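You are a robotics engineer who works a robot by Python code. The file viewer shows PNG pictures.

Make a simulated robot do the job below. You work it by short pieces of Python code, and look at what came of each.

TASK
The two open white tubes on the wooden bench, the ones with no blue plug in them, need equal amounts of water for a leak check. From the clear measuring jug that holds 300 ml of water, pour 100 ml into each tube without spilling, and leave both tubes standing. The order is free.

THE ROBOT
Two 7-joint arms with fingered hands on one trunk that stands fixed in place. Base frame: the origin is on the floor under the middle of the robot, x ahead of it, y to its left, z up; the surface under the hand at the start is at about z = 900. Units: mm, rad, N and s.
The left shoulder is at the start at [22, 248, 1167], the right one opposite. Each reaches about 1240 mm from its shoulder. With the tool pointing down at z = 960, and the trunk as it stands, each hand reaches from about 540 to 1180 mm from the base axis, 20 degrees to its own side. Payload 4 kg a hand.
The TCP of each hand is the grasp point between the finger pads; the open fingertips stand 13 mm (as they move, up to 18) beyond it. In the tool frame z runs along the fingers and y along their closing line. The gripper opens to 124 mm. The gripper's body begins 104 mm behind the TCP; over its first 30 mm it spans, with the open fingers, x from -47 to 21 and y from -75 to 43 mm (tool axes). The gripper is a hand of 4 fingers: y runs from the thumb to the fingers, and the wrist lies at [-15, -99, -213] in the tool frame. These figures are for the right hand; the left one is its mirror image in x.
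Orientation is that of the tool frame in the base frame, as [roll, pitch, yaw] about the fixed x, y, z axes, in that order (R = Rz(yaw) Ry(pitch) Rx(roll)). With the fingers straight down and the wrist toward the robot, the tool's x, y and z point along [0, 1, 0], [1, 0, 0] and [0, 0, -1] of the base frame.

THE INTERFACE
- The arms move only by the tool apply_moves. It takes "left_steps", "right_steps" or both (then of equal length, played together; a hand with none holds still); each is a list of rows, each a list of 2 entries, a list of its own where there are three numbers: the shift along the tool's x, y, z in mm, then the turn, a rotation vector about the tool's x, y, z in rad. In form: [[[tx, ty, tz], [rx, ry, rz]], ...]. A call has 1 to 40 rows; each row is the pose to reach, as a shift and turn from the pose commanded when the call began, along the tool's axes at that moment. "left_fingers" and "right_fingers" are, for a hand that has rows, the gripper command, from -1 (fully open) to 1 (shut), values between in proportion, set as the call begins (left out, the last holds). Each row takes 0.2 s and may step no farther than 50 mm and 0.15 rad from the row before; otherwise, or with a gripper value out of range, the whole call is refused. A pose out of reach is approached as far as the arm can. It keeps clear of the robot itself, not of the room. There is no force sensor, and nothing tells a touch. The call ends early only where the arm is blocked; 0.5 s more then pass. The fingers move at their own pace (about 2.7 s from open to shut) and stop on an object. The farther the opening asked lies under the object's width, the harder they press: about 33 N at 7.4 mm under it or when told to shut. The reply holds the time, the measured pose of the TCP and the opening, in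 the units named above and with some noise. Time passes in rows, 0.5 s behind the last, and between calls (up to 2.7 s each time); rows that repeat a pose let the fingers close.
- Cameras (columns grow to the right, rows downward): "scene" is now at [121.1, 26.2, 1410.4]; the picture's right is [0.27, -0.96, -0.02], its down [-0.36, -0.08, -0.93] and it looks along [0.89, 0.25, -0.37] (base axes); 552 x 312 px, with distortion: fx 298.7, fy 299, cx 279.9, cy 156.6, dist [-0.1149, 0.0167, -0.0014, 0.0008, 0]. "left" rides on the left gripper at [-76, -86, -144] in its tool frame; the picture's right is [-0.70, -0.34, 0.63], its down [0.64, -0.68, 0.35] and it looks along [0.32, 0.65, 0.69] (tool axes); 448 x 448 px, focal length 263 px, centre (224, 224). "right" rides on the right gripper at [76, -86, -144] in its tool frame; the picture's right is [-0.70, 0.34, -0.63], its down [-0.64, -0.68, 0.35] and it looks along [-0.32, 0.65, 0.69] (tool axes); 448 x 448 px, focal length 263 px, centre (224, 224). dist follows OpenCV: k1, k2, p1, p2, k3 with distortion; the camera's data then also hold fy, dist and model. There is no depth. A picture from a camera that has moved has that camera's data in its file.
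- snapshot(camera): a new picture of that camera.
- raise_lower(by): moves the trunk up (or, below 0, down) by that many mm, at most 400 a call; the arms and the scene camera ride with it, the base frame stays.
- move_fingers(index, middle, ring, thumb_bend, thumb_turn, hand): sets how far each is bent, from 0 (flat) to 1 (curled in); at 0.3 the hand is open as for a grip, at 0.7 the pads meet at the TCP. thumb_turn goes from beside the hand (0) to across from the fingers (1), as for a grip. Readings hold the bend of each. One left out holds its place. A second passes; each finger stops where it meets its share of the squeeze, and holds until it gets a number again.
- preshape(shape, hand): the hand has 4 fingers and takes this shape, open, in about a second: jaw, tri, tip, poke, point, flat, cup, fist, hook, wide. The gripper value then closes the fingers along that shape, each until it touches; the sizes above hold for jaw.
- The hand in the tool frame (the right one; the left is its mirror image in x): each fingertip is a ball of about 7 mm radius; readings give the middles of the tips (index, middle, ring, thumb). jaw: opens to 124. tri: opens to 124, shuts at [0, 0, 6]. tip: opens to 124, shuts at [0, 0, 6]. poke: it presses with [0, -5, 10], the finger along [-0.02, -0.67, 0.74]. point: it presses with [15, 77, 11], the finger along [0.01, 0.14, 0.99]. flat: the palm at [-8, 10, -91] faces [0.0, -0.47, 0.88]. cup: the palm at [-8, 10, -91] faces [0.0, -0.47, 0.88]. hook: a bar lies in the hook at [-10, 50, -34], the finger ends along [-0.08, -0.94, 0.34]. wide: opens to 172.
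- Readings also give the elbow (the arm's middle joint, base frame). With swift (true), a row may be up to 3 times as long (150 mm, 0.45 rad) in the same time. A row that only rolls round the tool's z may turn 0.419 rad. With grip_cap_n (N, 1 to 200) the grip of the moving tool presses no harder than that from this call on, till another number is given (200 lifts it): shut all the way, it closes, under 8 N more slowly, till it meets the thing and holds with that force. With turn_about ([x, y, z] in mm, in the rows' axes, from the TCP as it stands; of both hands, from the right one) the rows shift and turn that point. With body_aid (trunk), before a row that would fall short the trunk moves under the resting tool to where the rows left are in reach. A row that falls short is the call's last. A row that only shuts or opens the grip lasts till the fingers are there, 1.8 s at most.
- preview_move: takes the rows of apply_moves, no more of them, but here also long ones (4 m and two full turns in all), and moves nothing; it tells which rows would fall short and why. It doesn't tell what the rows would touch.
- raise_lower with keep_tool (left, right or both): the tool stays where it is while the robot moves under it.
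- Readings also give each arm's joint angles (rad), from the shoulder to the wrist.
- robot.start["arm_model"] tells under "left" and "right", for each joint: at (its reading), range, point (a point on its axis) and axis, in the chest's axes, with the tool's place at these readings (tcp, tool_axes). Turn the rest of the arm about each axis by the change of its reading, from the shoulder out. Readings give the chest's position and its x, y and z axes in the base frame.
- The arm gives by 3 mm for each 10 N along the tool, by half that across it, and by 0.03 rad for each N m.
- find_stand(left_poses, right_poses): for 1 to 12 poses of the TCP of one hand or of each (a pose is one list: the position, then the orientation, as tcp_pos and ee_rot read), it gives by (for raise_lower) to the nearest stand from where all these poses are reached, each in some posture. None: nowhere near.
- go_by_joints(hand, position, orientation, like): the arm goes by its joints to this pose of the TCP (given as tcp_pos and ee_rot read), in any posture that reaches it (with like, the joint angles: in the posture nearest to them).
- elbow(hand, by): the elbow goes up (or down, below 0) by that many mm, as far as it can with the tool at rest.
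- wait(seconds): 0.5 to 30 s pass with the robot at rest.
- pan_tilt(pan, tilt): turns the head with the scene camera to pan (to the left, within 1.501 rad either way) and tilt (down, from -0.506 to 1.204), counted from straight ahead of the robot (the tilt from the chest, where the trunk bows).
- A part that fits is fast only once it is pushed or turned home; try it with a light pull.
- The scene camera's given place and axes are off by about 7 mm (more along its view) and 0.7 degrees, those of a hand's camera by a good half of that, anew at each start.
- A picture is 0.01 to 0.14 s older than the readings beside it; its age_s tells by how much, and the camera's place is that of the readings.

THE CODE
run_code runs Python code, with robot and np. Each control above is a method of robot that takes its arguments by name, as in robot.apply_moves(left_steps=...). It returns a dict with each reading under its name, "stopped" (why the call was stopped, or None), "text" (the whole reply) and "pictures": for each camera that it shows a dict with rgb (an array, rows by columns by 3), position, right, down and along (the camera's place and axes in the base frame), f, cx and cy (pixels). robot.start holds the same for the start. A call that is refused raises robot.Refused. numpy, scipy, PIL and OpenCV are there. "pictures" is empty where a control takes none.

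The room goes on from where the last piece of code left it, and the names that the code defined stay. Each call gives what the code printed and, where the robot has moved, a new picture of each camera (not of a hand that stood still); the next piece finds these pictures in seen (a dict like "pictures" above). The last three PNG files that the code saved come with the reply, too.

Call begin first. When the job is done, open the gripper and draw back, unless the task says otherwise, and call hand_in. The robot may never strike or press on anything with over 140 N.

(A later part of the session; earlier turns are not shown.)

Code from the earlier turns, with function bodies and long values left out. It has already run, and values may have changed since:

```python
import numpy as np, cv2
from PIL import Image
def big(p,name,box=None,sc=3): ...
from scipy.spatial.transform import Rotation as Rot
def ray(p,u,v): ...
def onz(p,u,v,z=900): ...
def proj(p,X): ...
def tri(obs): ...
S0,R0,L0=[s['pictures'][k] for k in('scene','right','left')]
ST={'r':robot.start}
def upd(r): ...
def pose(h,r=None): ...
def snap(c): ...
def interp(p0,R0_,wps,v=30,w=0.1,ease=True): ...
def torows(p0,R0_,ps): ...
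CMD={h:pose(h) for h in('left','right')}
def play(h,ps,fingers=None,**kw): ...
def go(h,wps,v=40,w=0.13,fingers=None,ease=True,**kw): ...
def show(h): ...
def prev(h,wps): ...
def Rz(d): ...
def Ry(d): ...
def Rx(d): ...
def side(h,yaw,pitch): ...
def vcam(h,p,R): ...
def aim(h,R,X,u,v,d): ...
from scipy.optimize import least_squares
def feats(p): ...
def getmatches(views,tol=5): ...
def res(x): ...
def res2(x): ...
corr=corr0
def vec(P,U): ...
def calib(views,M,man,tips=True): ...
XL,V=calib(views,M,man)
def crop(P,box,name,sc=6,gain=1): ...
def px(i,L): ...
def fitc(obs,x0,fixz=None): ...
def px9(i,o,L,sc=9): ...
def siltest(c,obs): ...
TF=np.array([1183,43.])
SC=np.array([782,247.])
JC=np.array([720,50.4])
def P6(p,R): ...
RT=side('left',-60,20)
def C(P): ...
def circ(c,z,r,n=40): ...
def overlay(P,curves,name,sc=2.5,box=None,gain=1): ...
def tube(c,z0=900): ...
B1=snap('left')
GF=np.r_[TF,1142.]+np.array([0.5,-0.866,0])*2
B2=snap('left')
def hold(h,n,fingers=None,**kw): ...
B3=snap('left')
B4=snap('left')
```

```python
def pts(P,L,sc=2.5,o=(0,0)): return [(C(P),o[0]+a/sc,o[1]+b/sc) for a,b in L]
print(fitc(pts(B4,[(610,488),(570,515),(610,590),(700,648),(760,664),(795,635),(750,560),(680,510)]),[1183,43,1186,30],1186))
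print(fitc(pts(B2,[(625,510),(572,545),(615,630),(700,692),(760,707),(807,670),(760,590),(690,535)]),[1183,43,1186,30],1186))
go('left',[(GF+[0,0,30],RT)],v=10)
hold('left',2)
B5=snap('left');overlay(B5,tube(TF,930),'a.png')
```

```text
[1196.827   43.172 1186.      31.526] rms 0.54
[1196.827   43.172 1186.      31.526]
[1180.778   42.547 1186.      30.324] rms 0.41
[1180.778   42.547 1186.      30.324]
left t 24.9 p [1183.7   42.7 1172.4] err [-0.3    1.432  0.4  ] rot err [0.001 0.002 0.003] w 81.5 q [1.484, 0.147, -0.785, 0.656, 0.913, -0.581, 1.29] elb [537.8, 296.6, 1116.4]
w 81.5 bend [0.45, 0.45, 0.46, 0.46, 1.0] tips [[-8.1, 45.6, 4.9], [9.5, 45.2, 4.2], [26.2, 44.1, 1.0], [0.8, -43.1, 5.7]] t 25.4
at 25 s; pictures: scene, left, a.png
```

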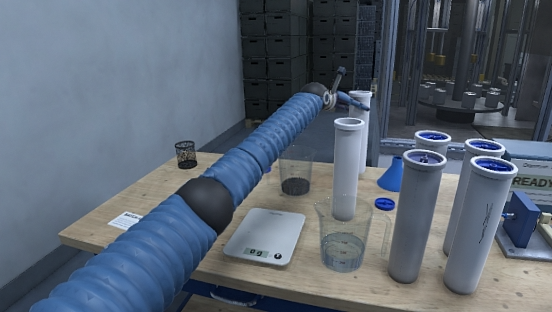

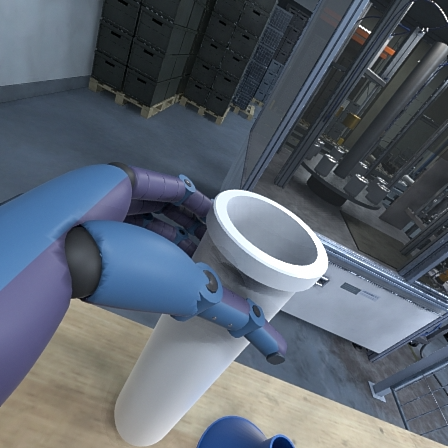

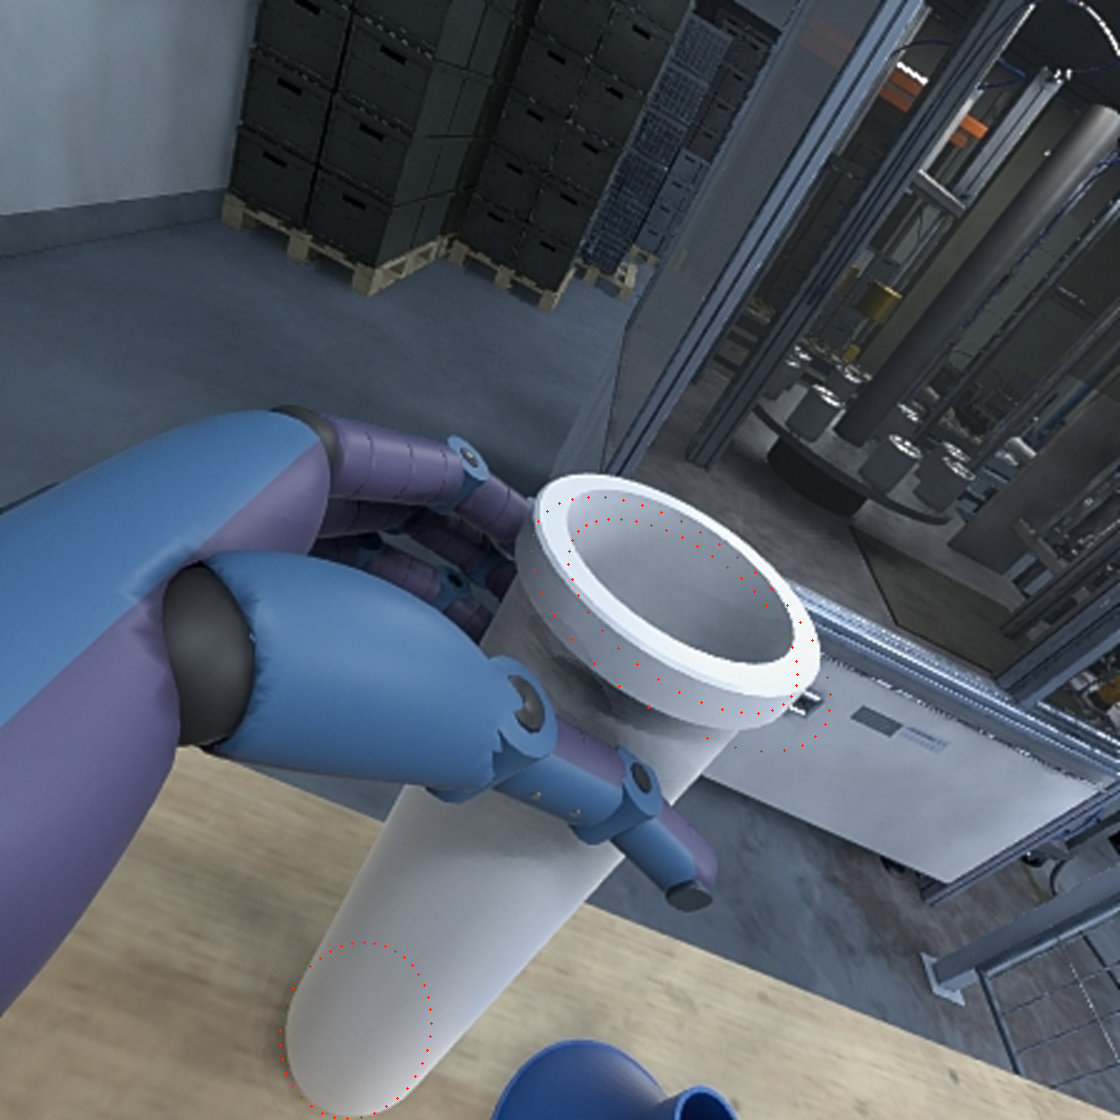

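```python
def fittube(rim,sil,top0,rb=34.7):
    RS=[ray(*o) for o in rim];SS=[ray(*o) for o in sil]
    def f(x):
        a=np.array([x[3],x[4],1.]);a/=np.linalg.norm(a);r=[]
        for o,d in RS:
            X=o+d*((x[:3]-o)@a)/(d@a);n=X-x[:3];nn=np.linalg.norm(n);n/=nn
            m=np.cross(np.cross(a,n),d);m/=np.linalg.norm(m);r.append((nn-30.5)*abs(m@n))
        for o,d in SS:
            m=np.cross(a,d);m/=np.linalg.norm(m);r.append(abs(m@(o-x[:3]))-rb)
        return np.r_[r,x[3:5]*5]
    o=least_squares(f,np.r_[top0,0,0],x_scale=[1,1,1,.01,.01]);a=np.r_[o.x[3:5],1];a/=np.linalg.norm(a)
    print('top',o.x[:3],'axis',a,'bottom',o.x[:3]-a*285.7,'rms',np.sqrt(np.mean(o.fun**2)).round(2));return o.x[:3],a
t0,a0=fittube(pts(B2,[(625,510),(572,545),(615,630),(700,692),(760,707),(807,670),(760,590),(690,535)]),pts(B2,[(490,655),(350,885),(300,975),(700,810),(520,980),(430,1070)]),np.r_[TF,1186])
t1,a1=fittube(pts(B5,[(610,490),(567,520),(610,592),(700,648),(760,663),(794,635),(750,560),(680,512)]),pts(B5,[(400,790),(320,935),(292,1000),(720,755),(600,880),(480,1015),(425,1075)]),np.r_[TF,1216])
go('left',[((1150,95,1310),RT),((1040,215,1315),RT),((790,250,1260),RT)],v=35)
B6=snap('left');big(B6,'a.png',sc=2.5)
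```

```text
top [1182.71    41.66  1184.827] axis [ 0.003 -0.004  1.   ] bottom [1181.722   42.727  899.131] rms 0.51
top [1191.345   46.403 1219.886] axis [0.035 0.014 0.999] bottom [1181.348   42.399  934.389] rms 0.49
left t 31.6 p [ 788.7  250.1 1262.1] err [-1.3  0.1  2.1] rot err [-0.002  0.002  0.005] w 82.4 q [1.148, 0.944, -0.597, 1.988, 0.93, -1.03, 1.845] elb [319.7, 654.5, 1047.0]
at 32 s; pictures: scene, left, a.png
```

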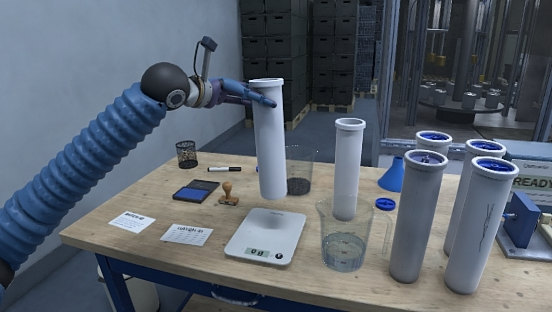

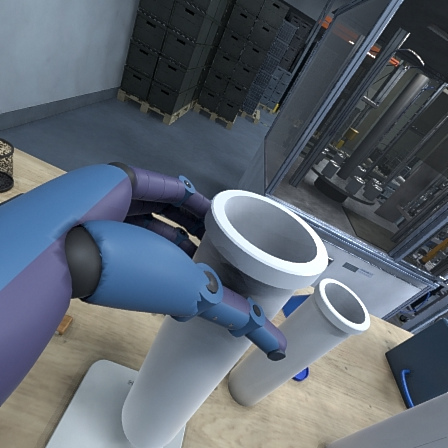

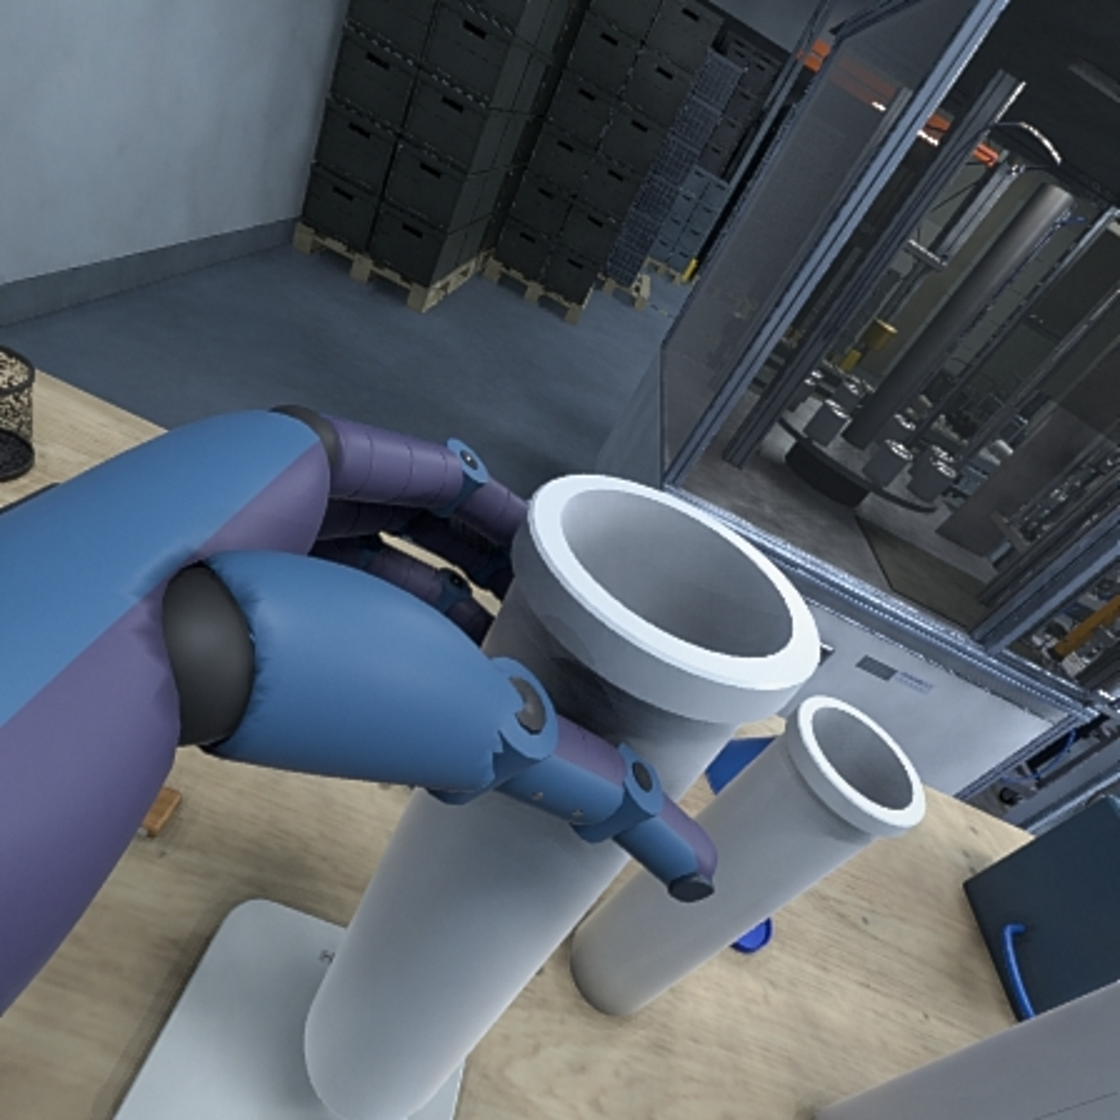

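```python
t1,a1=fittube(pts(B6,[(605,489),(561,520),(605,587),(695,643),(755,657),(791,628),(748,558),(675,508)]),pts(B6,[(412,795),(350,925),(312,1005),(722,752),(620,870),(510,990),(450,1070)]),np.r_[790,250,1310])
def upright(h,top,a,xy,zb,Hh=285.7,meas=None):
    # new commanded pose that stands the held thing upright with its base at xy, zb
    pc,Rc=CMD[h]; b=top-a*Hh
    ax=np.cross(a,[0,0,1]);D=Rot.from_rotvec(ax/max(np.linalg.norm(ax),1e-9)*np.arcsin(np.linalg.norm(ax))).as_matrix()
    return np.r_[xy,zb]+D@(pc-b),D@Rc
pp,RR=upright('left',t1,a1,SC,918.5+12);print(pp,Rot.from_matrix(RR@RT.T).as_rotvec(degrees=True))
go('left',[(pp,RR)],v=20,w=0.03)
B7=snap('left');overlay(B7,tube(SC,930.5),'a.png')
Sx=snap('scene');big(Sx,'b.png',(200,70,330,280),5)
```

```text
top [ 798.067  252.835 1306.321] axis [0.027 0.054 0.998] bottom [ 790.355  237.516 1021.136] rms 0.57
[ 775.188  246.659 1169.593] [ 3.074 -1.548  0.   ]
left t 33.4 p [ 773.   248.1 1170.2] err [-2.188  1.441  0.607] rot err [0.001 0.004 0.003] w 82.4 q [0.984, 0.998, -0.604, 2.072, 0.796, -0.925, 1.878] elb [277.5, 674.8, 1010.3]
at 33 s; pictures: scene, left, a.png, b.png
```

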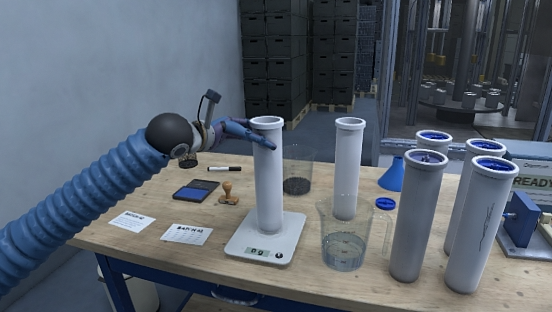

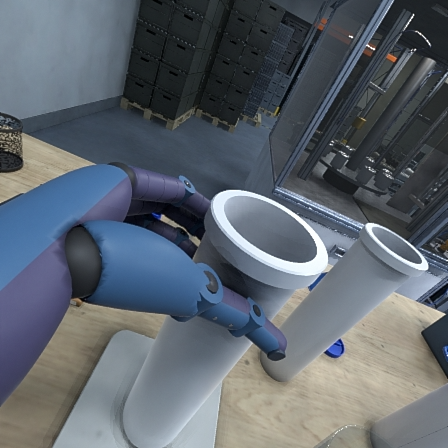

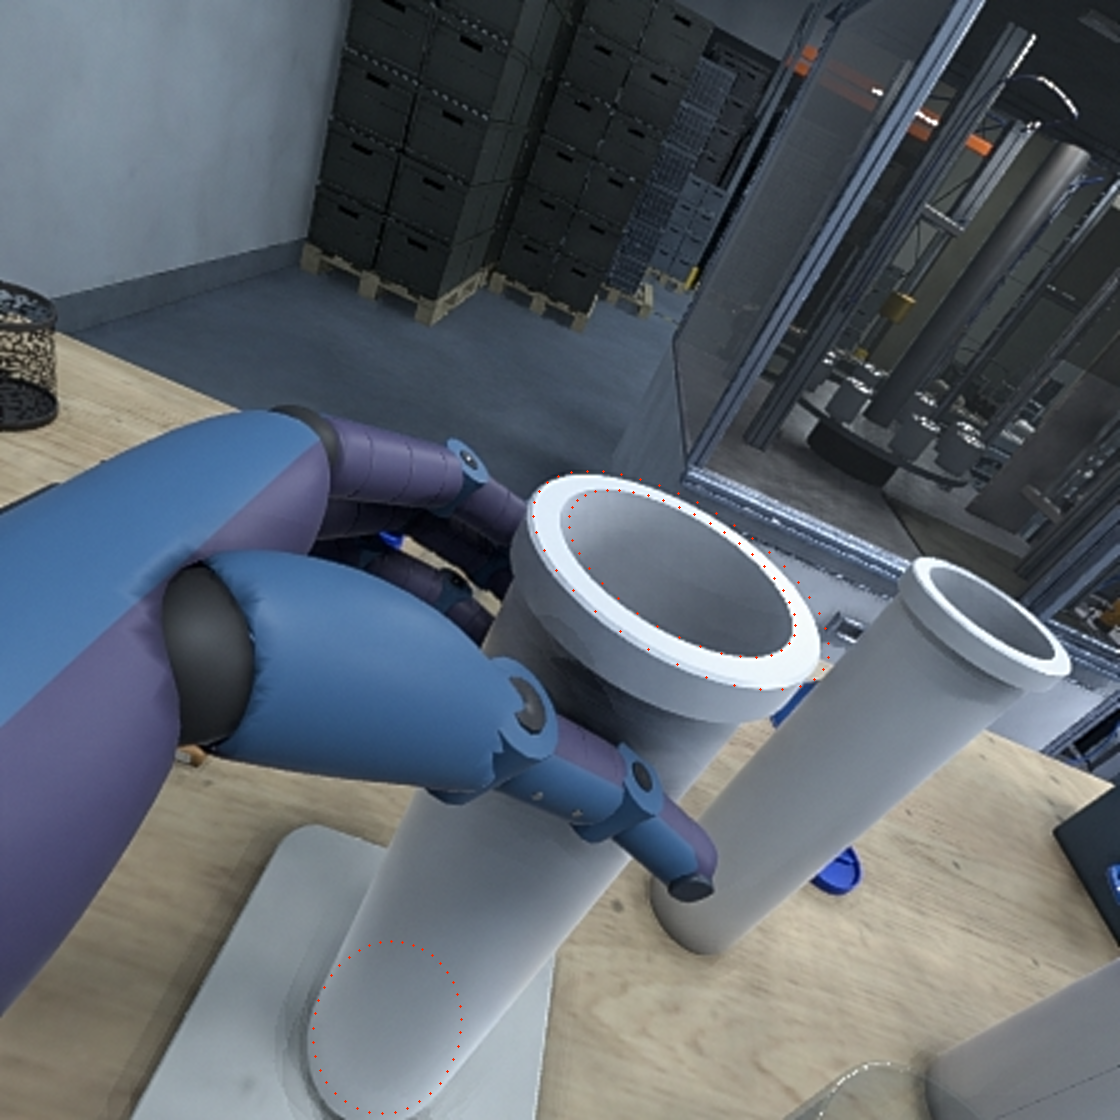

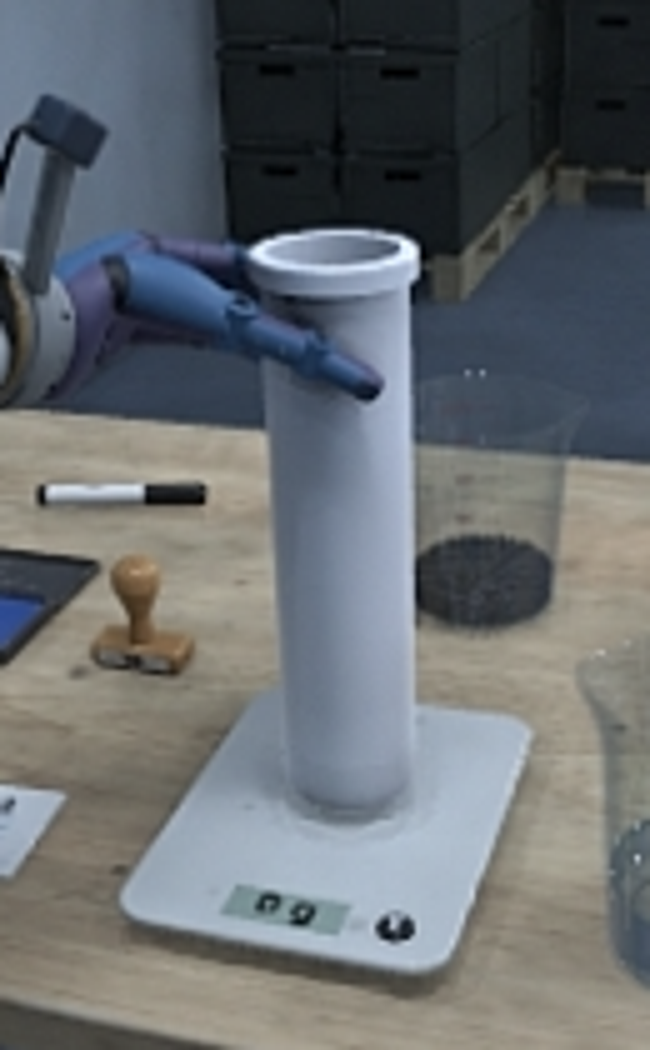

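```python
def disp_scene(P): return cv2.resize(P['rgb'][242:262,240:274],None,fx=8,fy=8,interpolation=cv2.INTER_CUBIC)
def rel(h,d,v=10,**kw): return play(h,interp(*CMD[h],[(CMD[h][0]+np.array(d,float),CMD[h][1])],v,0.1),**kw)
ims=[]
for dz in (-8,-2,-2):
    rel('left',[0,0,dz],5);hold('left',1);ims.append(disp_scene(snap('scene')))
Image.fromarray(np.hstack(ims)).save('a.png');show('left')
```

```text
w 82.3 bend [0.45, 0.45, 0.47, 0.46, 1.0] tips [[-8.2, 45.6, 6.0], [9.5, 45.2, 6.0], [26.2, 43.3, 1.4], [1.0, -41.6, 7.8]] t 34.8
w 82.4 bend [0.45, 0.45, 0.47, 0.46, 1.0] tips [[-8.2, 45.6, 6.0], [9.5, 45.2, 6.0], [26.2, 43.3, 1.4], [1.0, -41.6, 7.8]] t 35.8
w 82.3 bend [0.45, 0.46, 0.47, 0.46, 1.0] tips [[-8.2, 45.6, 6.0], [9.5, 45.2, 6.0], [26.2, 43.3, 1.4], [0.3, -42.3, 7.4]] t 36.6
left t 36.6 p [ 773.4  248.  1161.3] err [-1.788  1.341  3.707] rot err [0.001 0.002 0.007] w 82.3 q [0.963, 0.998, -0.604, 2.073, 0.78, -0.911, 1.88] elb [273.4, 674.6, 1005.7]
at 37 s; pictures: scene, left, a.png
```

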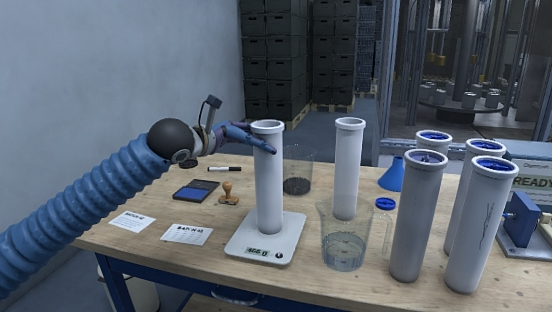

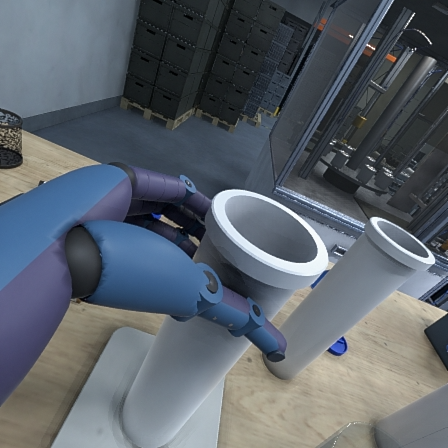

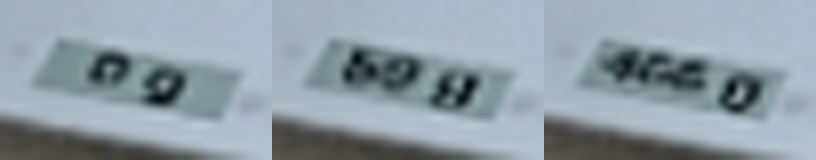

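```python
rel('left',[0,0,1],5)
hold('left',5,-0.55);hold('left',5,-1)
B8=snap('left');overlay(B8,tube(SC,918.5),'a.png')
Image.fromarray(disp_scene(snap('scene'))).save('b.png');show('left')
```

```text
w 95.2 bend [0.39, 0.39, 0.39, 0.4, 0.99] tips [[-7.7, 56.2, 5.2], [9.3, 54.3, 4.5], [26.0, 56.1, 0.1], [-0.6, -56.1, 3.6]] t 39.3
w 121.1 bend [0.3, 0.3, 0.3, 0.32, 0.98] tips [[-8.1, 67.3, 5.2], [9.7, 68.8, 4.3], [26.2, 69.0, 0.2], [0.5, -68.5, 1.1]] t 41.1
left t 41.1 p [ 773.7  248.1 1161.4] err [-1.488  1.441  2.807] rot err [-0.001  0.005  0.004] w 121.1 q [0.965, 0.998, -0.604, 2.073, 0.784, -0.913, 1.88] elb [277.5, 672.5, 1005.6]
at 41 s; pictures: scene, left, a.png, b.png
```

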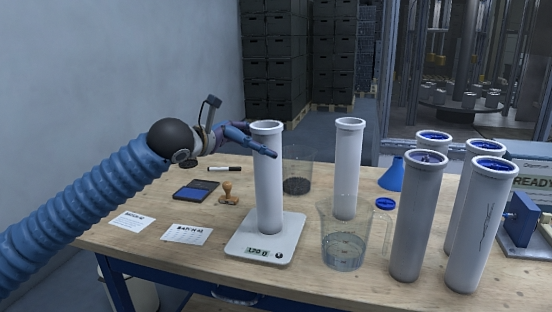

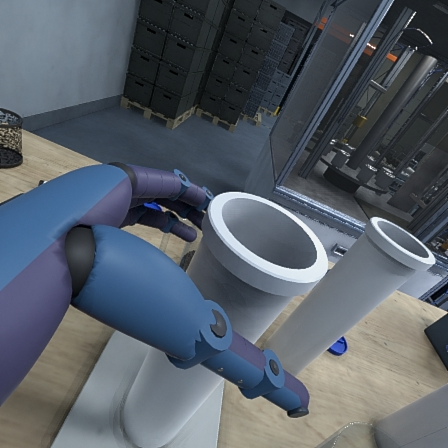

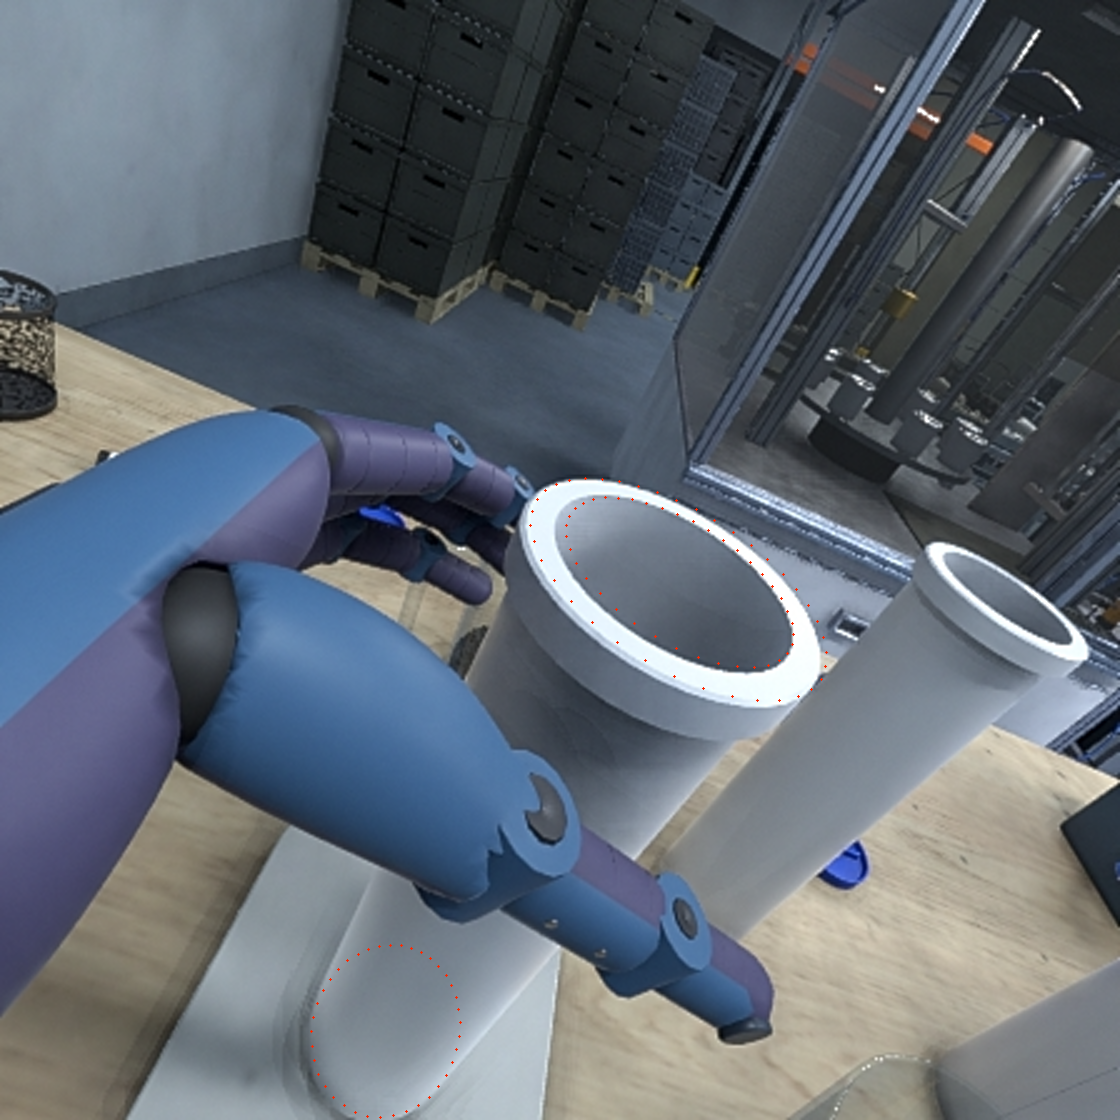

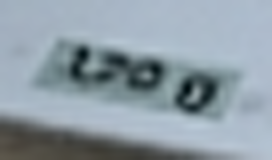

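```python
tS,aS=fittube(pts(B8,[(600,494),(555,530),(600,600),(695,658),(755,671),(790,640),(748,567),(675,514)]),pts(B8,[(480,655),(360,905),(312,1010),(722,752),(650,835),(520,985),(450,1072)]),np.r_[SC,1204])
pc,Rc=CMD['left']
DISP=np.array([674,248.5,918.5])
R=side('left',-70,50);p=aim('left',R,DISP,330,220,400);print(p)
go('left',[(pc-Rc[:,2]*130,Rc),((620,370,1190),side('left',-65,35)),(p,R)],v=35)
D1=snap('left')
def rect(P,sc=5):
    Q=C(P);W,Hh=int(100*sc),int(50*sc)
    yy,xx=np.meshgrid(DISP[1]+50-np.arange(W)/sc,DISP[0]+25-np.arange(Hh)/sc)
    uv=proj(Q,np.c_[xx.ravel(),yy.ravel(),np.full(xx.size,DISP[2])]).reshape(Hh,W,2).astype('float32')-0.5
    return cv2.remap(P['rgb'],uv[...,0],uv[...,1],cv2.INTER_CUBIC)
Image.fromarray(rect(D1)).save('a.png');overlay(D1,tube(tS[:2],918.5),'b.png')
```

```text
top [ 780.796  248.98  1204.309] axis [-0.007  0.004  1.   ] bottom [782.872 247.82  918.619] rms 0.51
[ 509.15   383.855 1033.425]
left t 45.5 p [ 507.3  384.9 1033.1] err [-1.85   1.045 -0.325] rot err [-0.004 -0.     0.003] w 121.0 q [0.752, 1.85, -0.744, 2.436, 1.199, -0.55, 1.573] elb [-34.6, 755.7, 1273.7]
at 46 s; pictures: scene, left, a.png, b.png
```

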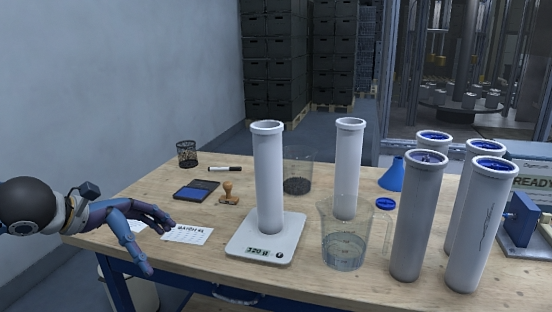

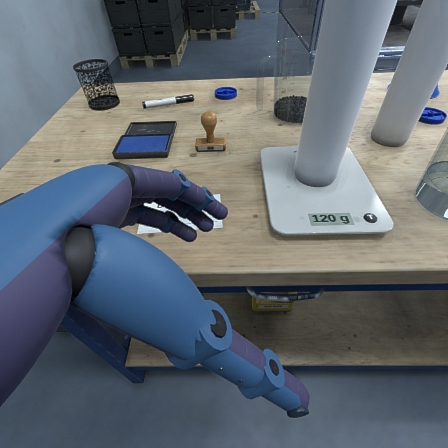

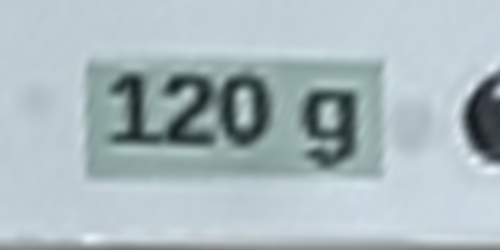

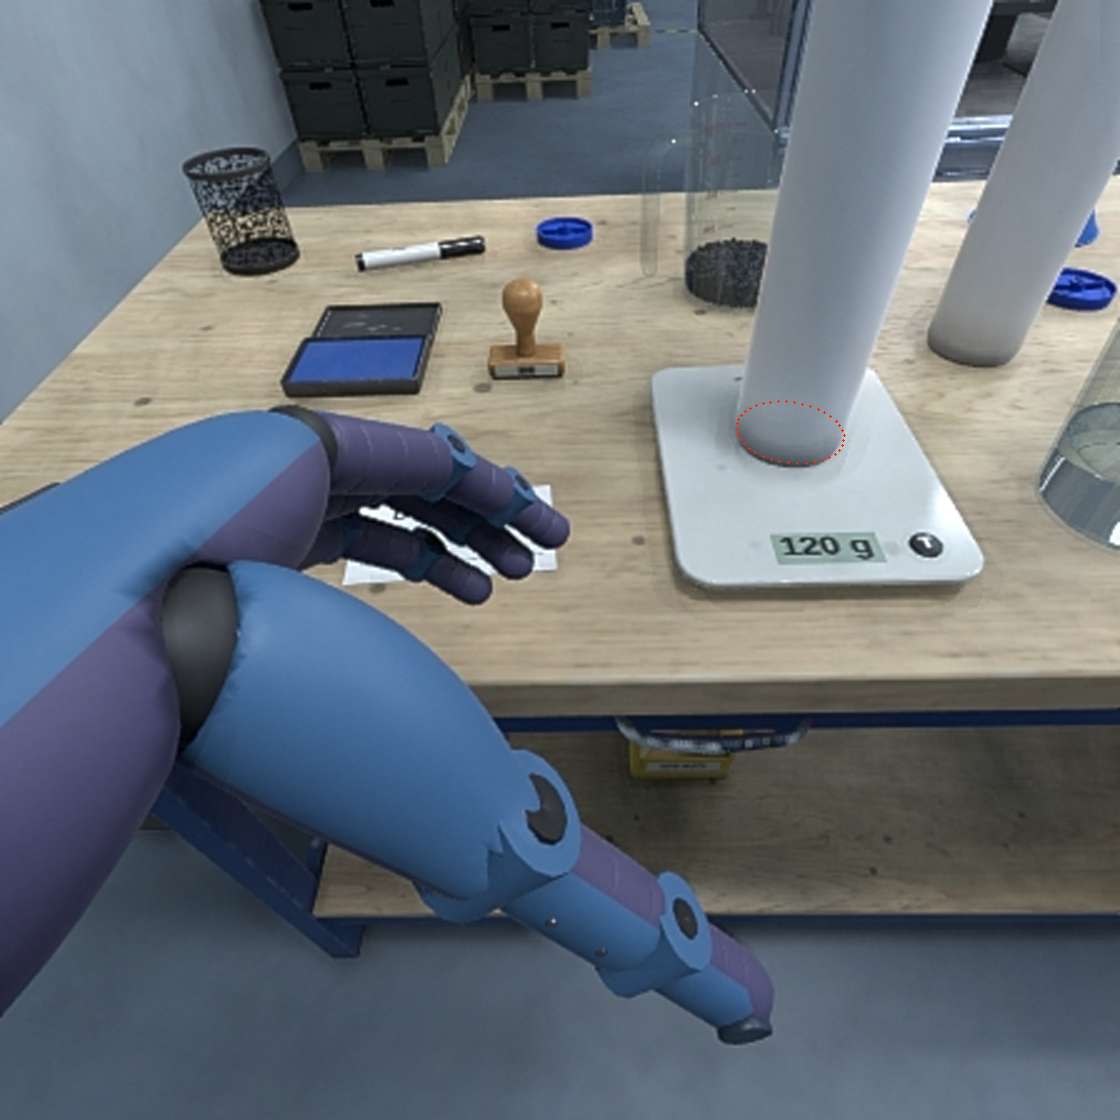

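```python
TC=corr(vcam('left',np.zeros(3),np.eye(3)),XL)
def onx(u,v,x):
    o,d=ray(TC,u/2.5,v/2.5);return o+d*(x-o[0])/d[0]
for n,(u,v,x) in dict(tb=(205,650,-12),h1=(547,813,-11),h2=(686,917,-9),tip=(743,1003,0),inner1=(580,825,-3),inner2=(660,878,-3),inner3=(740,935,-2),inner0=(400,620,-8),i1=(456,444,-17),i2=(520,487,-16),i0=(310,440,-17),itip=(547,526,-8),ch1=(525,702,-11),ch2=(642,775,-9),ctip=(692,862,0)).items(): print(n,onx(u,v,x))
print('wall',onz(S0,205,150,0),onz(S0,20,290,0))
go('left',[((560,150,1060),side('left',-35,20))],v=35)
r=upd(robot.preshape(shape='wide',hand='left'));print(r['left_fingertips'],r['left_grip_width'],r['left_bend'])
E1=snap('left');big(E1,'a.png',sc=2.5)
```

```text
tb [ -12.     -24.181 -109.677]
h1 [-11.    -40.101 -52.889]
h2 [ -9.    -56.887 -19.505]
tip [  0.    -70.318   4.598]
inner1 [ -3.    -36.488 -32.72 ]
inner2 [ -3.    -46.647 -11.754]
inner3 [ -2.    -58.612  13.224]
inner0 [ -8.     -1.972 -72.343]
i1 [-17.     66.128 -44.885]
i2 [-16.     66.516 -17.686]
i0 [-17.     27.809 -93.513]
itip [-8.    69.55   5.014]
ch1 [-11.    -16.612 -47.744]
ch2 [ -9.    -26.485 -11.224]
ctip [  0.    -41.194  11.262]
wall [3527.807 2061.85     0.   ] [ 883.843 2015.066    0.   ]
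OFF 195.80278343271834 0.6501585786378705 time_s: 46.8
left_tcp_pos: [516.8, 340.0, 1040.7]
left_ee_rot: [3.118, 0.794, 2.017]
left_grip_width: 121.0
left_shape: jaw
left_bend: [0.3, 0.3, 0.3, 0.32, 0.98]
left_fingertips: [[-7.8, 70.3, 4.5], [9.7, 68.8, 4.3], [25.9, 69.8, -0.3], [0.5, -68.5, 1.1]]
left_joint angles: [0.817, 1.742, -0.773, 2.515, 0.899, -0.688, 1.948]
left_elbow: [-1.1, 764.2, 1230.3]
left hand out of reach, approached as far as the arm can: row 4 (row 4: joint 4 at its end (1 is at the shoulder); short by 27.0 mm and 0.087 rad)
right_tcp_pos: [646.1, -292.2, 1394.2]
right_ee_rot: [-3.14, 0.0, 1.573]
right_grip_width: 
Traceback (most recent call last):
  File "code23", line 7, in <module>
    go('left',[((560,150,1060),side('left',-35,20))],v=35)
    ~~^^^^^^^^^^^^^^^^^^^^^^^^^^^^^^^^^^^^^^^^^^^^^^^^^^^^
  File "code3", line 45, in go
    r=play(h,interp(*CMD[h],wps,v,w,ease),fingers,**kw); show(h); return r
  File "code3", line 42, in play
    print('OFF',e,ea,r['text'][:600]); CMD[h]=(p,R); raise RuntimeError('move off')
                                                     ^^^^^^^^^^^^^^^^^^^^^^^^^^^^^^
RuntimeError: move off
at 47 s; pictures: scene, left
```

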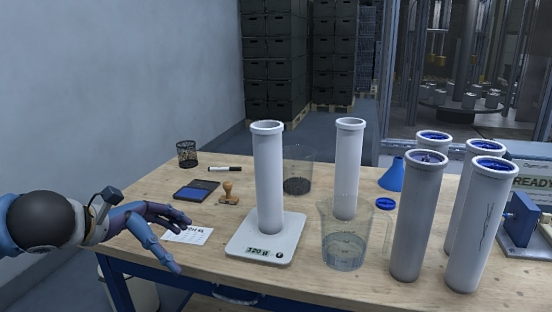

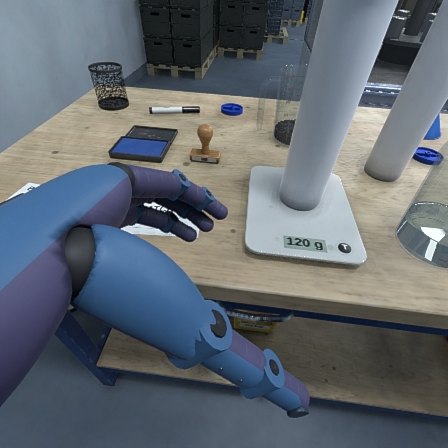

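```python
r=upd(robot.raise_lower(by=120));print(r['text'])
CMD['left']=pose('left');CMD['right']=pose('right')
hold('left',2);show('left')
```

```text
time_s: 48.9
left_tcp_pos: [518.8, 342.1, 1158.7]
left_ee_rot: [3.109, 0.795, 2.011]
left_grip_width: 121.0
left_shape: jaw
left_bend: [0.3, 0.3, 0.3, 0.32, 0.98]
left_fingertips: [[-7.8, 70.3, 4.5], [9.7, 68.8, 4.3], [25.9, 69.8, -0.3], [0.5, -68.5, 1.1]]
left_joint angles: [0.677, 1.717, -0.712, 2.491, 0.862, -0.682, 1.96]
left_elbow: [1.4, 766.8, 1348.5]
right_tcp_pos: [646.2, -293.4, 1512.2]
right_ee_rot: [-3.138, 0.0, 1.573]
right_grip_width: 123.8
right_shape: jaw
right_bend: [0.3, 0.3, 0.3, 0.3, 0.98]
right_fingertips: [[7.5, 69.2, 5.0], [-8.8, 68.6, 5.4], [-24.9, 69.6, 0.0], [0.5, -69.6, 1.0]]
right_joint angles: [1.874, 0.86, -1.042, 1.766, -1.745, 1.866, -2.32]
right_elbow: [351.8, -622.6, 1418.4]
trunk travel left (down, up): [-445.0, 33.0]
chest position: [-26.0, 0.8, 1289.6]
chest axes: [[1.0, 0.0, -0.006], [0.0, 1.0, -0.001], [0.006, 0.001, 1.0]]
head pan, tilt: [0.271, 0.319]
w 121.0 bend [0.3, 0.3, 0.3, 0.32, 0.98] tips [[-7.8, 70.3, 4.5], [9.7, 68.8, 4.3], [25.9, 69.8, -0.3], [0.5, -68.5, 1.1]] t 49.3
left t 49.3 p [ 518.6  340.1 1160.4] err [-0.2 -2.   1.7] rot err [ 0.001 -0.002  0.   ] w 121.0 q [0.679, 1.717, -0.71, 2.492, 0.864, -0.684, 1.96] elb [1.4, 766.8, 1348.5]
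at 49 s; pictures: scene, right, left
```

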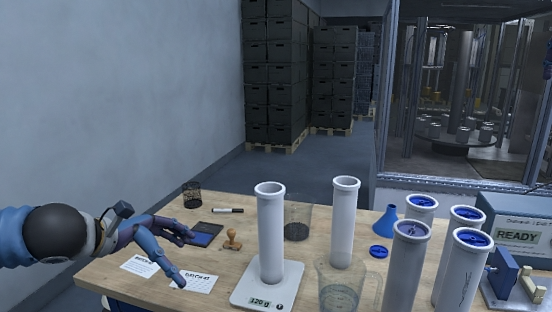

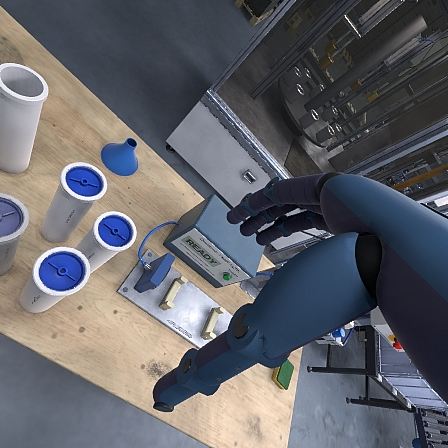

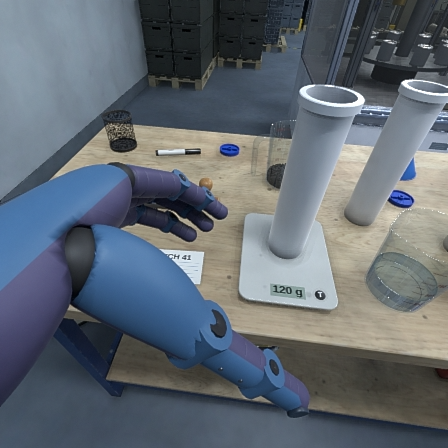

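```python
upd(robot.pan_tilt(pan=0.22,tilt=0.58))
wps=[((575,290,1070),side('left',-62,40)),((570,150,1020),side('left',-45,25)),((560,90,1000),side('left',-25,10))]
r=prev('left',wps)
if 'every row is in reach' in r['text']:
    go('left',wps,v=35)
    r=upd(robot.preshape(shape='wide',hand='left'));print(r['left_fingertips'],r['left_grip_width'],r['left_bend'])
    hold('left',4,-1)
    E1=snap('left');big(E1,'a.png',sc=2.5)
```

```text
every row is in reach
left fingertips at the last pose, as now bent (base frame): [[594.0, 148.0, 1009.0], [591.0, 150.0, 992.0], [585.0, 154.0, 976.0], [531.0, 26.0, 1002.0]]
left t 55.4 p [ 558.3   87.3 1002.5] err [-1.7 -2.7  2.5] rot err [ 0.     0.006 -0.004] w 121.0 q [0.276, 0.583, -0.944, 2.393, -0.777, -1.518, 2.608] elb [151.7, 509.0, 861.7]
[[-7.9, 93.0, -11.9], [8.9, 91.7, -11.9], [24.7, 91.7, -14.6], [0.1, -91.1, -13.7]] 170.1 [0.17, 0.19, 0.18, 0.43, 0.97]
w 171.7 bend [0.17, 0.19, 0.17, 0.43, 0.97] tips [[-7.9, 93.0, -11.9], [9.6, 93.5, -12.4], [26.1, 93.5, -17.0], [0.3, -91.4, -15.9]] t 57.3
at 57 s; pictures: scene, right, left, a.png
```

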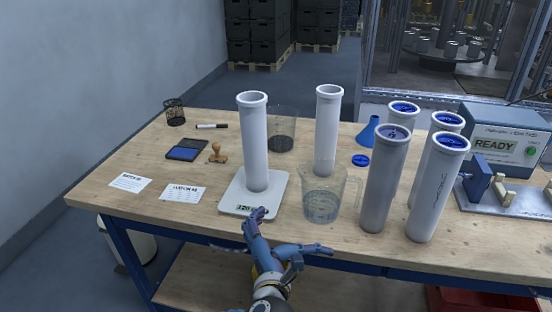

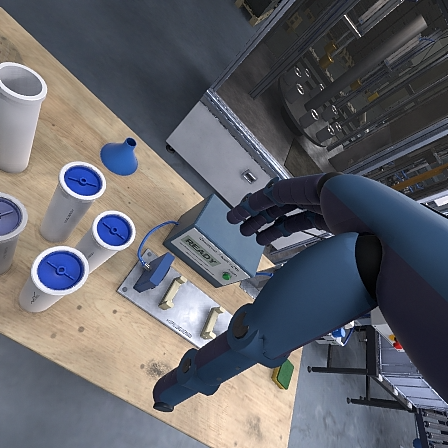

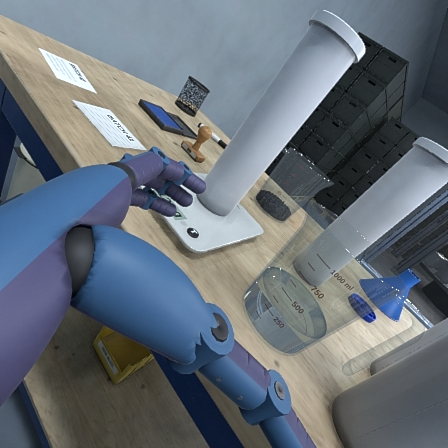

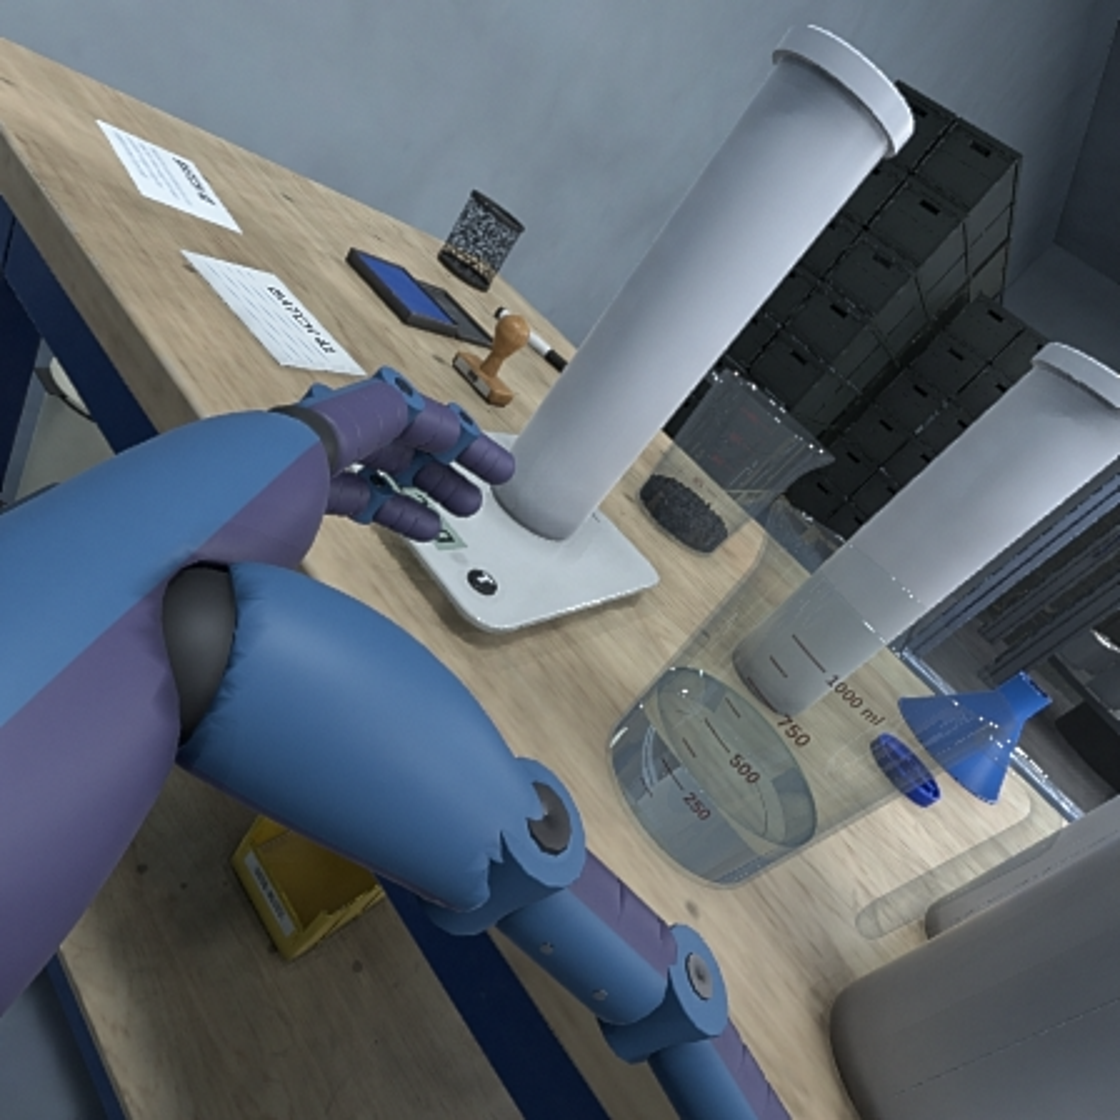

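```python
AM=robot.start['arm_model']
def fk(h,q,r=None,allp=False):
    m=AM[h];r=r or ST['r'];Rm=np.eye(3);t=np.zeros(3);P=[]
    for i in range(7):
        pt=np.array(m['point'][i]);P.append(Rm@pt+t)
        a=np.array(m['axis'][i]);Ri=Rot.from_rotvec(a/np.linalg.norm(a)*(q[i]-m['at'][i])).as_matrix()
        t=t+Rm@(pt-Ri@pt);Rm=Rm@Ri
    Cc=np.array(r['chest axes']).T;c=np.array(r['chest position'])
    p=Cc@(Rm@np.array(m['tcp'])+t)+c;R=Cc@Rm@np.array(m['tool_axes']).T
    if allp: return p,R,[Cc@x+c for x in P]
    return p,R
print(fk('left',ST['r']['left_joint angles'],allp=True),pose('left'))
def ik(h,p,R,q0,wm=0.0,wq=0.02,lim=True):
    rg=np.array(AM[h]['range']);mid=rg.mean(1);hw=(rg[:,1]-rg[:,0])/2
    def f(q):
        pp,RR=fk(h,q);return np.r_[(pp-p)/100,Rot.from_matrix(RR@R.T).as_rotvec()*2,wq*(q-q0),wm*((q-mid)/hw)**5]
    o=least_squares(f,np.clip(q0,rg[:,0]+1e-3,rg[:,1]-1e-3),bounds=(rg[:,0],rg[:,1]));return o.x,np.linalg.norm(o.fun[:6])
# jug model
g=np.mgrid[-60:60:1.,-60:75:1.,3.5:145:1.].reshape(3,-1).T
rr=np.hypot(g[:,0],g[:,1]);an=np.abs(np.arctan2(g[:,0],g[:,1]))
rin=49.9+(g[:,2]-43.8)*0.078
sp=12.5*np.clip((g[:,2]-112)/32.5,0,1)**1.5*np.exp(-(an/0.33)**2)
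G1=g[rr<rin+sp];G0=g[rr<rin]
print('V to 43.8',(G0[:,2]<43.8).sum()/1e3)
def vol(th,G,lip):
    t=np.radians(th);hh=-G[:,1]*np.sin(t)+G[:,2]*np.cos(t);return (hh<-lip[0]*np.sin(t)+lip[1]*np.cos(t)).sum()/1e3
for th in range(50,86,2): print(th,round(vol(th,G1,(70.3,144.5))),round(vol(th,G0,(57.8,144.5))),end=' | ')
RJ=side('left',-30,5);GJ=np.r_[JC,968.]+Rz(-30)@[8,-13,0]
LIP=np.array([720.5,121.3,1044.]);print(GJ)
def pourpose(th,lip,psi=0,lipT=None,RJ_=None):
    RJ_=RJ if RJ_ is None else RJ_
    lipT=RJ.T@(LIP-GJ) if lipT is None else lipT
    R=Rz(psi)@Rx(-th)@RJ_;return np.array(lip)-R@lipT,R
q=np.array(ST['r']['left_joint angles'])
for nm,q0 in [('now',q),('flip',q+np.array([0,0,0,0,np.pi,-2*q[5],-np.pi]))]:
  for psi in (0,-25,25):
    qq,e=ik('left',GJ,RJ,q0,0.02);print('\n',nm,psi,'grip',qq,round(e,3),fk('left',qq,allp=True)[2][3])
    for th in (0,40,65,85):
        pp,RR=pourpose(th,[781,240,1222+(65-min(th,65))*1.5],psi);qq,e=ik('left',pp,RR,qq,0.02);print(th,qq,round(e,3),fk('left',qq,allp=True)[2][3])
```

```text
(array([ 554.522,   88.815, 1008.316]), array([[-0.156,  0.424,  0.892],
       [ 0.073,  0.906, -0.418],
       [-0.985, -0.   , -0.172]]), [array([   8.811,  160.998, 1290.773]), array([   8.74 ,  246.298, 1290.742]), array([  44.1  ,  332.254, 1165.499]), array([151.568, 508.132, 863.2  ]), array([221.7  , 371.077, 898.117]), array([ 319.861,   89.14 , 1030.137]), array([ 373.167,  100.819, 1022.586])]) (array([ 558.3,   87.2, 1002.5]), array([[-0.163,  0.425,  0.89 ],
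       [ 0.075,  0.905, -0.418],
       [-0.984, -0.002, -0.179]]))
V to 43.8 300.749
50 460 586 | 52 413 546 | 54 366 502 | 56 320 457 | 58 276 413 | 60 235 369 | 62 196 327 | 64 160 286 | 66 127 247 | 68 98 210 | 70 71 175 | 72 48 143 | 74 29 112 | 76 14 84 | 78 4 60 | 80 0 38 | 82 0 19 | 84 0 5 | [720.428  35.142 968.   ]

 now 0 grip [ 0.342  0.383 -0.794  1.995 -0.766 -1.123  2.66 ] 0.0 [197.39  416.885 835.693]
0 [ 0.671  0.491 -0.541  2.143 -0.209 -1.301  2.303] 0.0 [323.525 475.27  943.939]
40 [ 0.522  0.091 -0.285  2.131 -0.232 -1.244  2.549] 0.0 [297.44  283.407 858.241]
65 [ 0.482 -0.133 -0.132  2.134 -0.187 -1.197  2.695] 0.0 [278.83  172.624 850.968]
85 [ 0.527 -0.248 -0.029  2.143 -0.122 -1.229  2.864] 0.0 [293.401 117.756 873.337]

 now -25 grip [ 0.342  0.383 -0.794  1.995 -0.766 -1.123  2.66 ] 0.0 [197.39  416.885 835.693]
0 [ 0.734  0.851 -0.635  2.165  0.254 -0.839  2.364] 0.0 [ 270.951  623.174 1043.777]
40 [ 0.538  0.512 -0.328  2.198  0.417 -1.023  2.581] 0.0 [273.494 490.811 914.052]
65 [ 0.474  0.201 -0.103  2.196  0.505 -1.183  2.634] 0.0 [273.338 346.472 852.874]
85 [ 0.532 -0.04   0.074  2.183  0.535 -1.364  2.73 ] 0.0 [303.09  228.387 860.834]

 now 25 grip [ 0.342  0.383 -0.794  1.995 -0.766 -1.123  2.66 ] 0.0 [197.39  416.885 835.693]
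0 [ 0.684  0.201 -0.514  1.979 -0.71  -1.534  2.255] 0.0 [357.093 332.534 912.573]
40 [ 0.594 -0.084 -0.328  1.926 -0.795 -1.339  2.742] 0.0 [326.534 190.985 881.185]
65 [ 0.551 -0.26  -0.19   1.932 -0.806 -1.185  3.002] 0.001 [301.162 106.181 882.525]
85 [ 0.569 -0.401 -0.034  1.995 -0.664 -1.1    3.002] 0.194 [296.887  42.214 907.199]

 flip 0 grip [ 0.421  0.447 -0.895  1.996  2.402  1.194 -0.4  ] 0.0 [225.54  445.722 860.634]
0 [ 0.505  0.083 -0.212  2.144  2.862  1.187 -1.318] 0.008 [290.391 281.971 853.501]
40 [ 0.46  -0.278 -0.053  2.131  2.862  1.143 -1.005] 0.014 [262.662 101.844 858.965]
65 [ 0.467 -0.401  0.008  2.13   2.862  1.141 -0.704] 0.096 [256.484  43.667 879.236]
85 [ 0.529 -0.401  0.016  2.134  2.862  1.203 -0.362] 0.182 [281.494  43.911 895.236]

 flip -25 grip [ 0.421  0.447 -0.895  1.996  2.402  1.194 -0.4  ] 0.0 [225.54  445.722 860.634]
0 [ 2.248  0.849 -2.512  2.165  2.862  0.851  0.643] 0.006 [ 308.088  622.188 1493.152]
40 [ 2.285  0.755 -2.566  2.196  2.862  0.836  1.415] 0.018 [ 325.736  588.143 1524.283]
65 [ 2.256  0.802 -2.506  2.196  2.862  0.758  1.795] 0.001 [ 319.883  604.794 1506.495]
85 [ 2.288  0.853 -2.473  2.183  2.862  0.654  2.121] 0.001 [ 298.842  622.756 1505.201]

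 flip 25 grip [ 0.421  0.447 -0.895  1.996  2.402  1.194 -0.4  ] 0.0 [225.54  445.722 860.634]
0 [ 0.703  0.234 -0.547  1.979  2.455  1.56  -0.855] 0.0 [362.2   348.516 921.394]
40 [ 0.627  0.001 -0.398  1.926  2.393  1.408 -0.327] 0.0 [340.638 233.163 888.915]
65 [ 0.602 -0.073 -0.332  1.933  2.416  1.33   0.018] 0.0 [329.952 196.913 883.097]
85 [ 0.627 -0.1   -0.287  1.962  2.472  1.315  0.277] 0.0 [339.701 184.341 892.722]
at 57 s; pictures: none, as the robot has not moved
```

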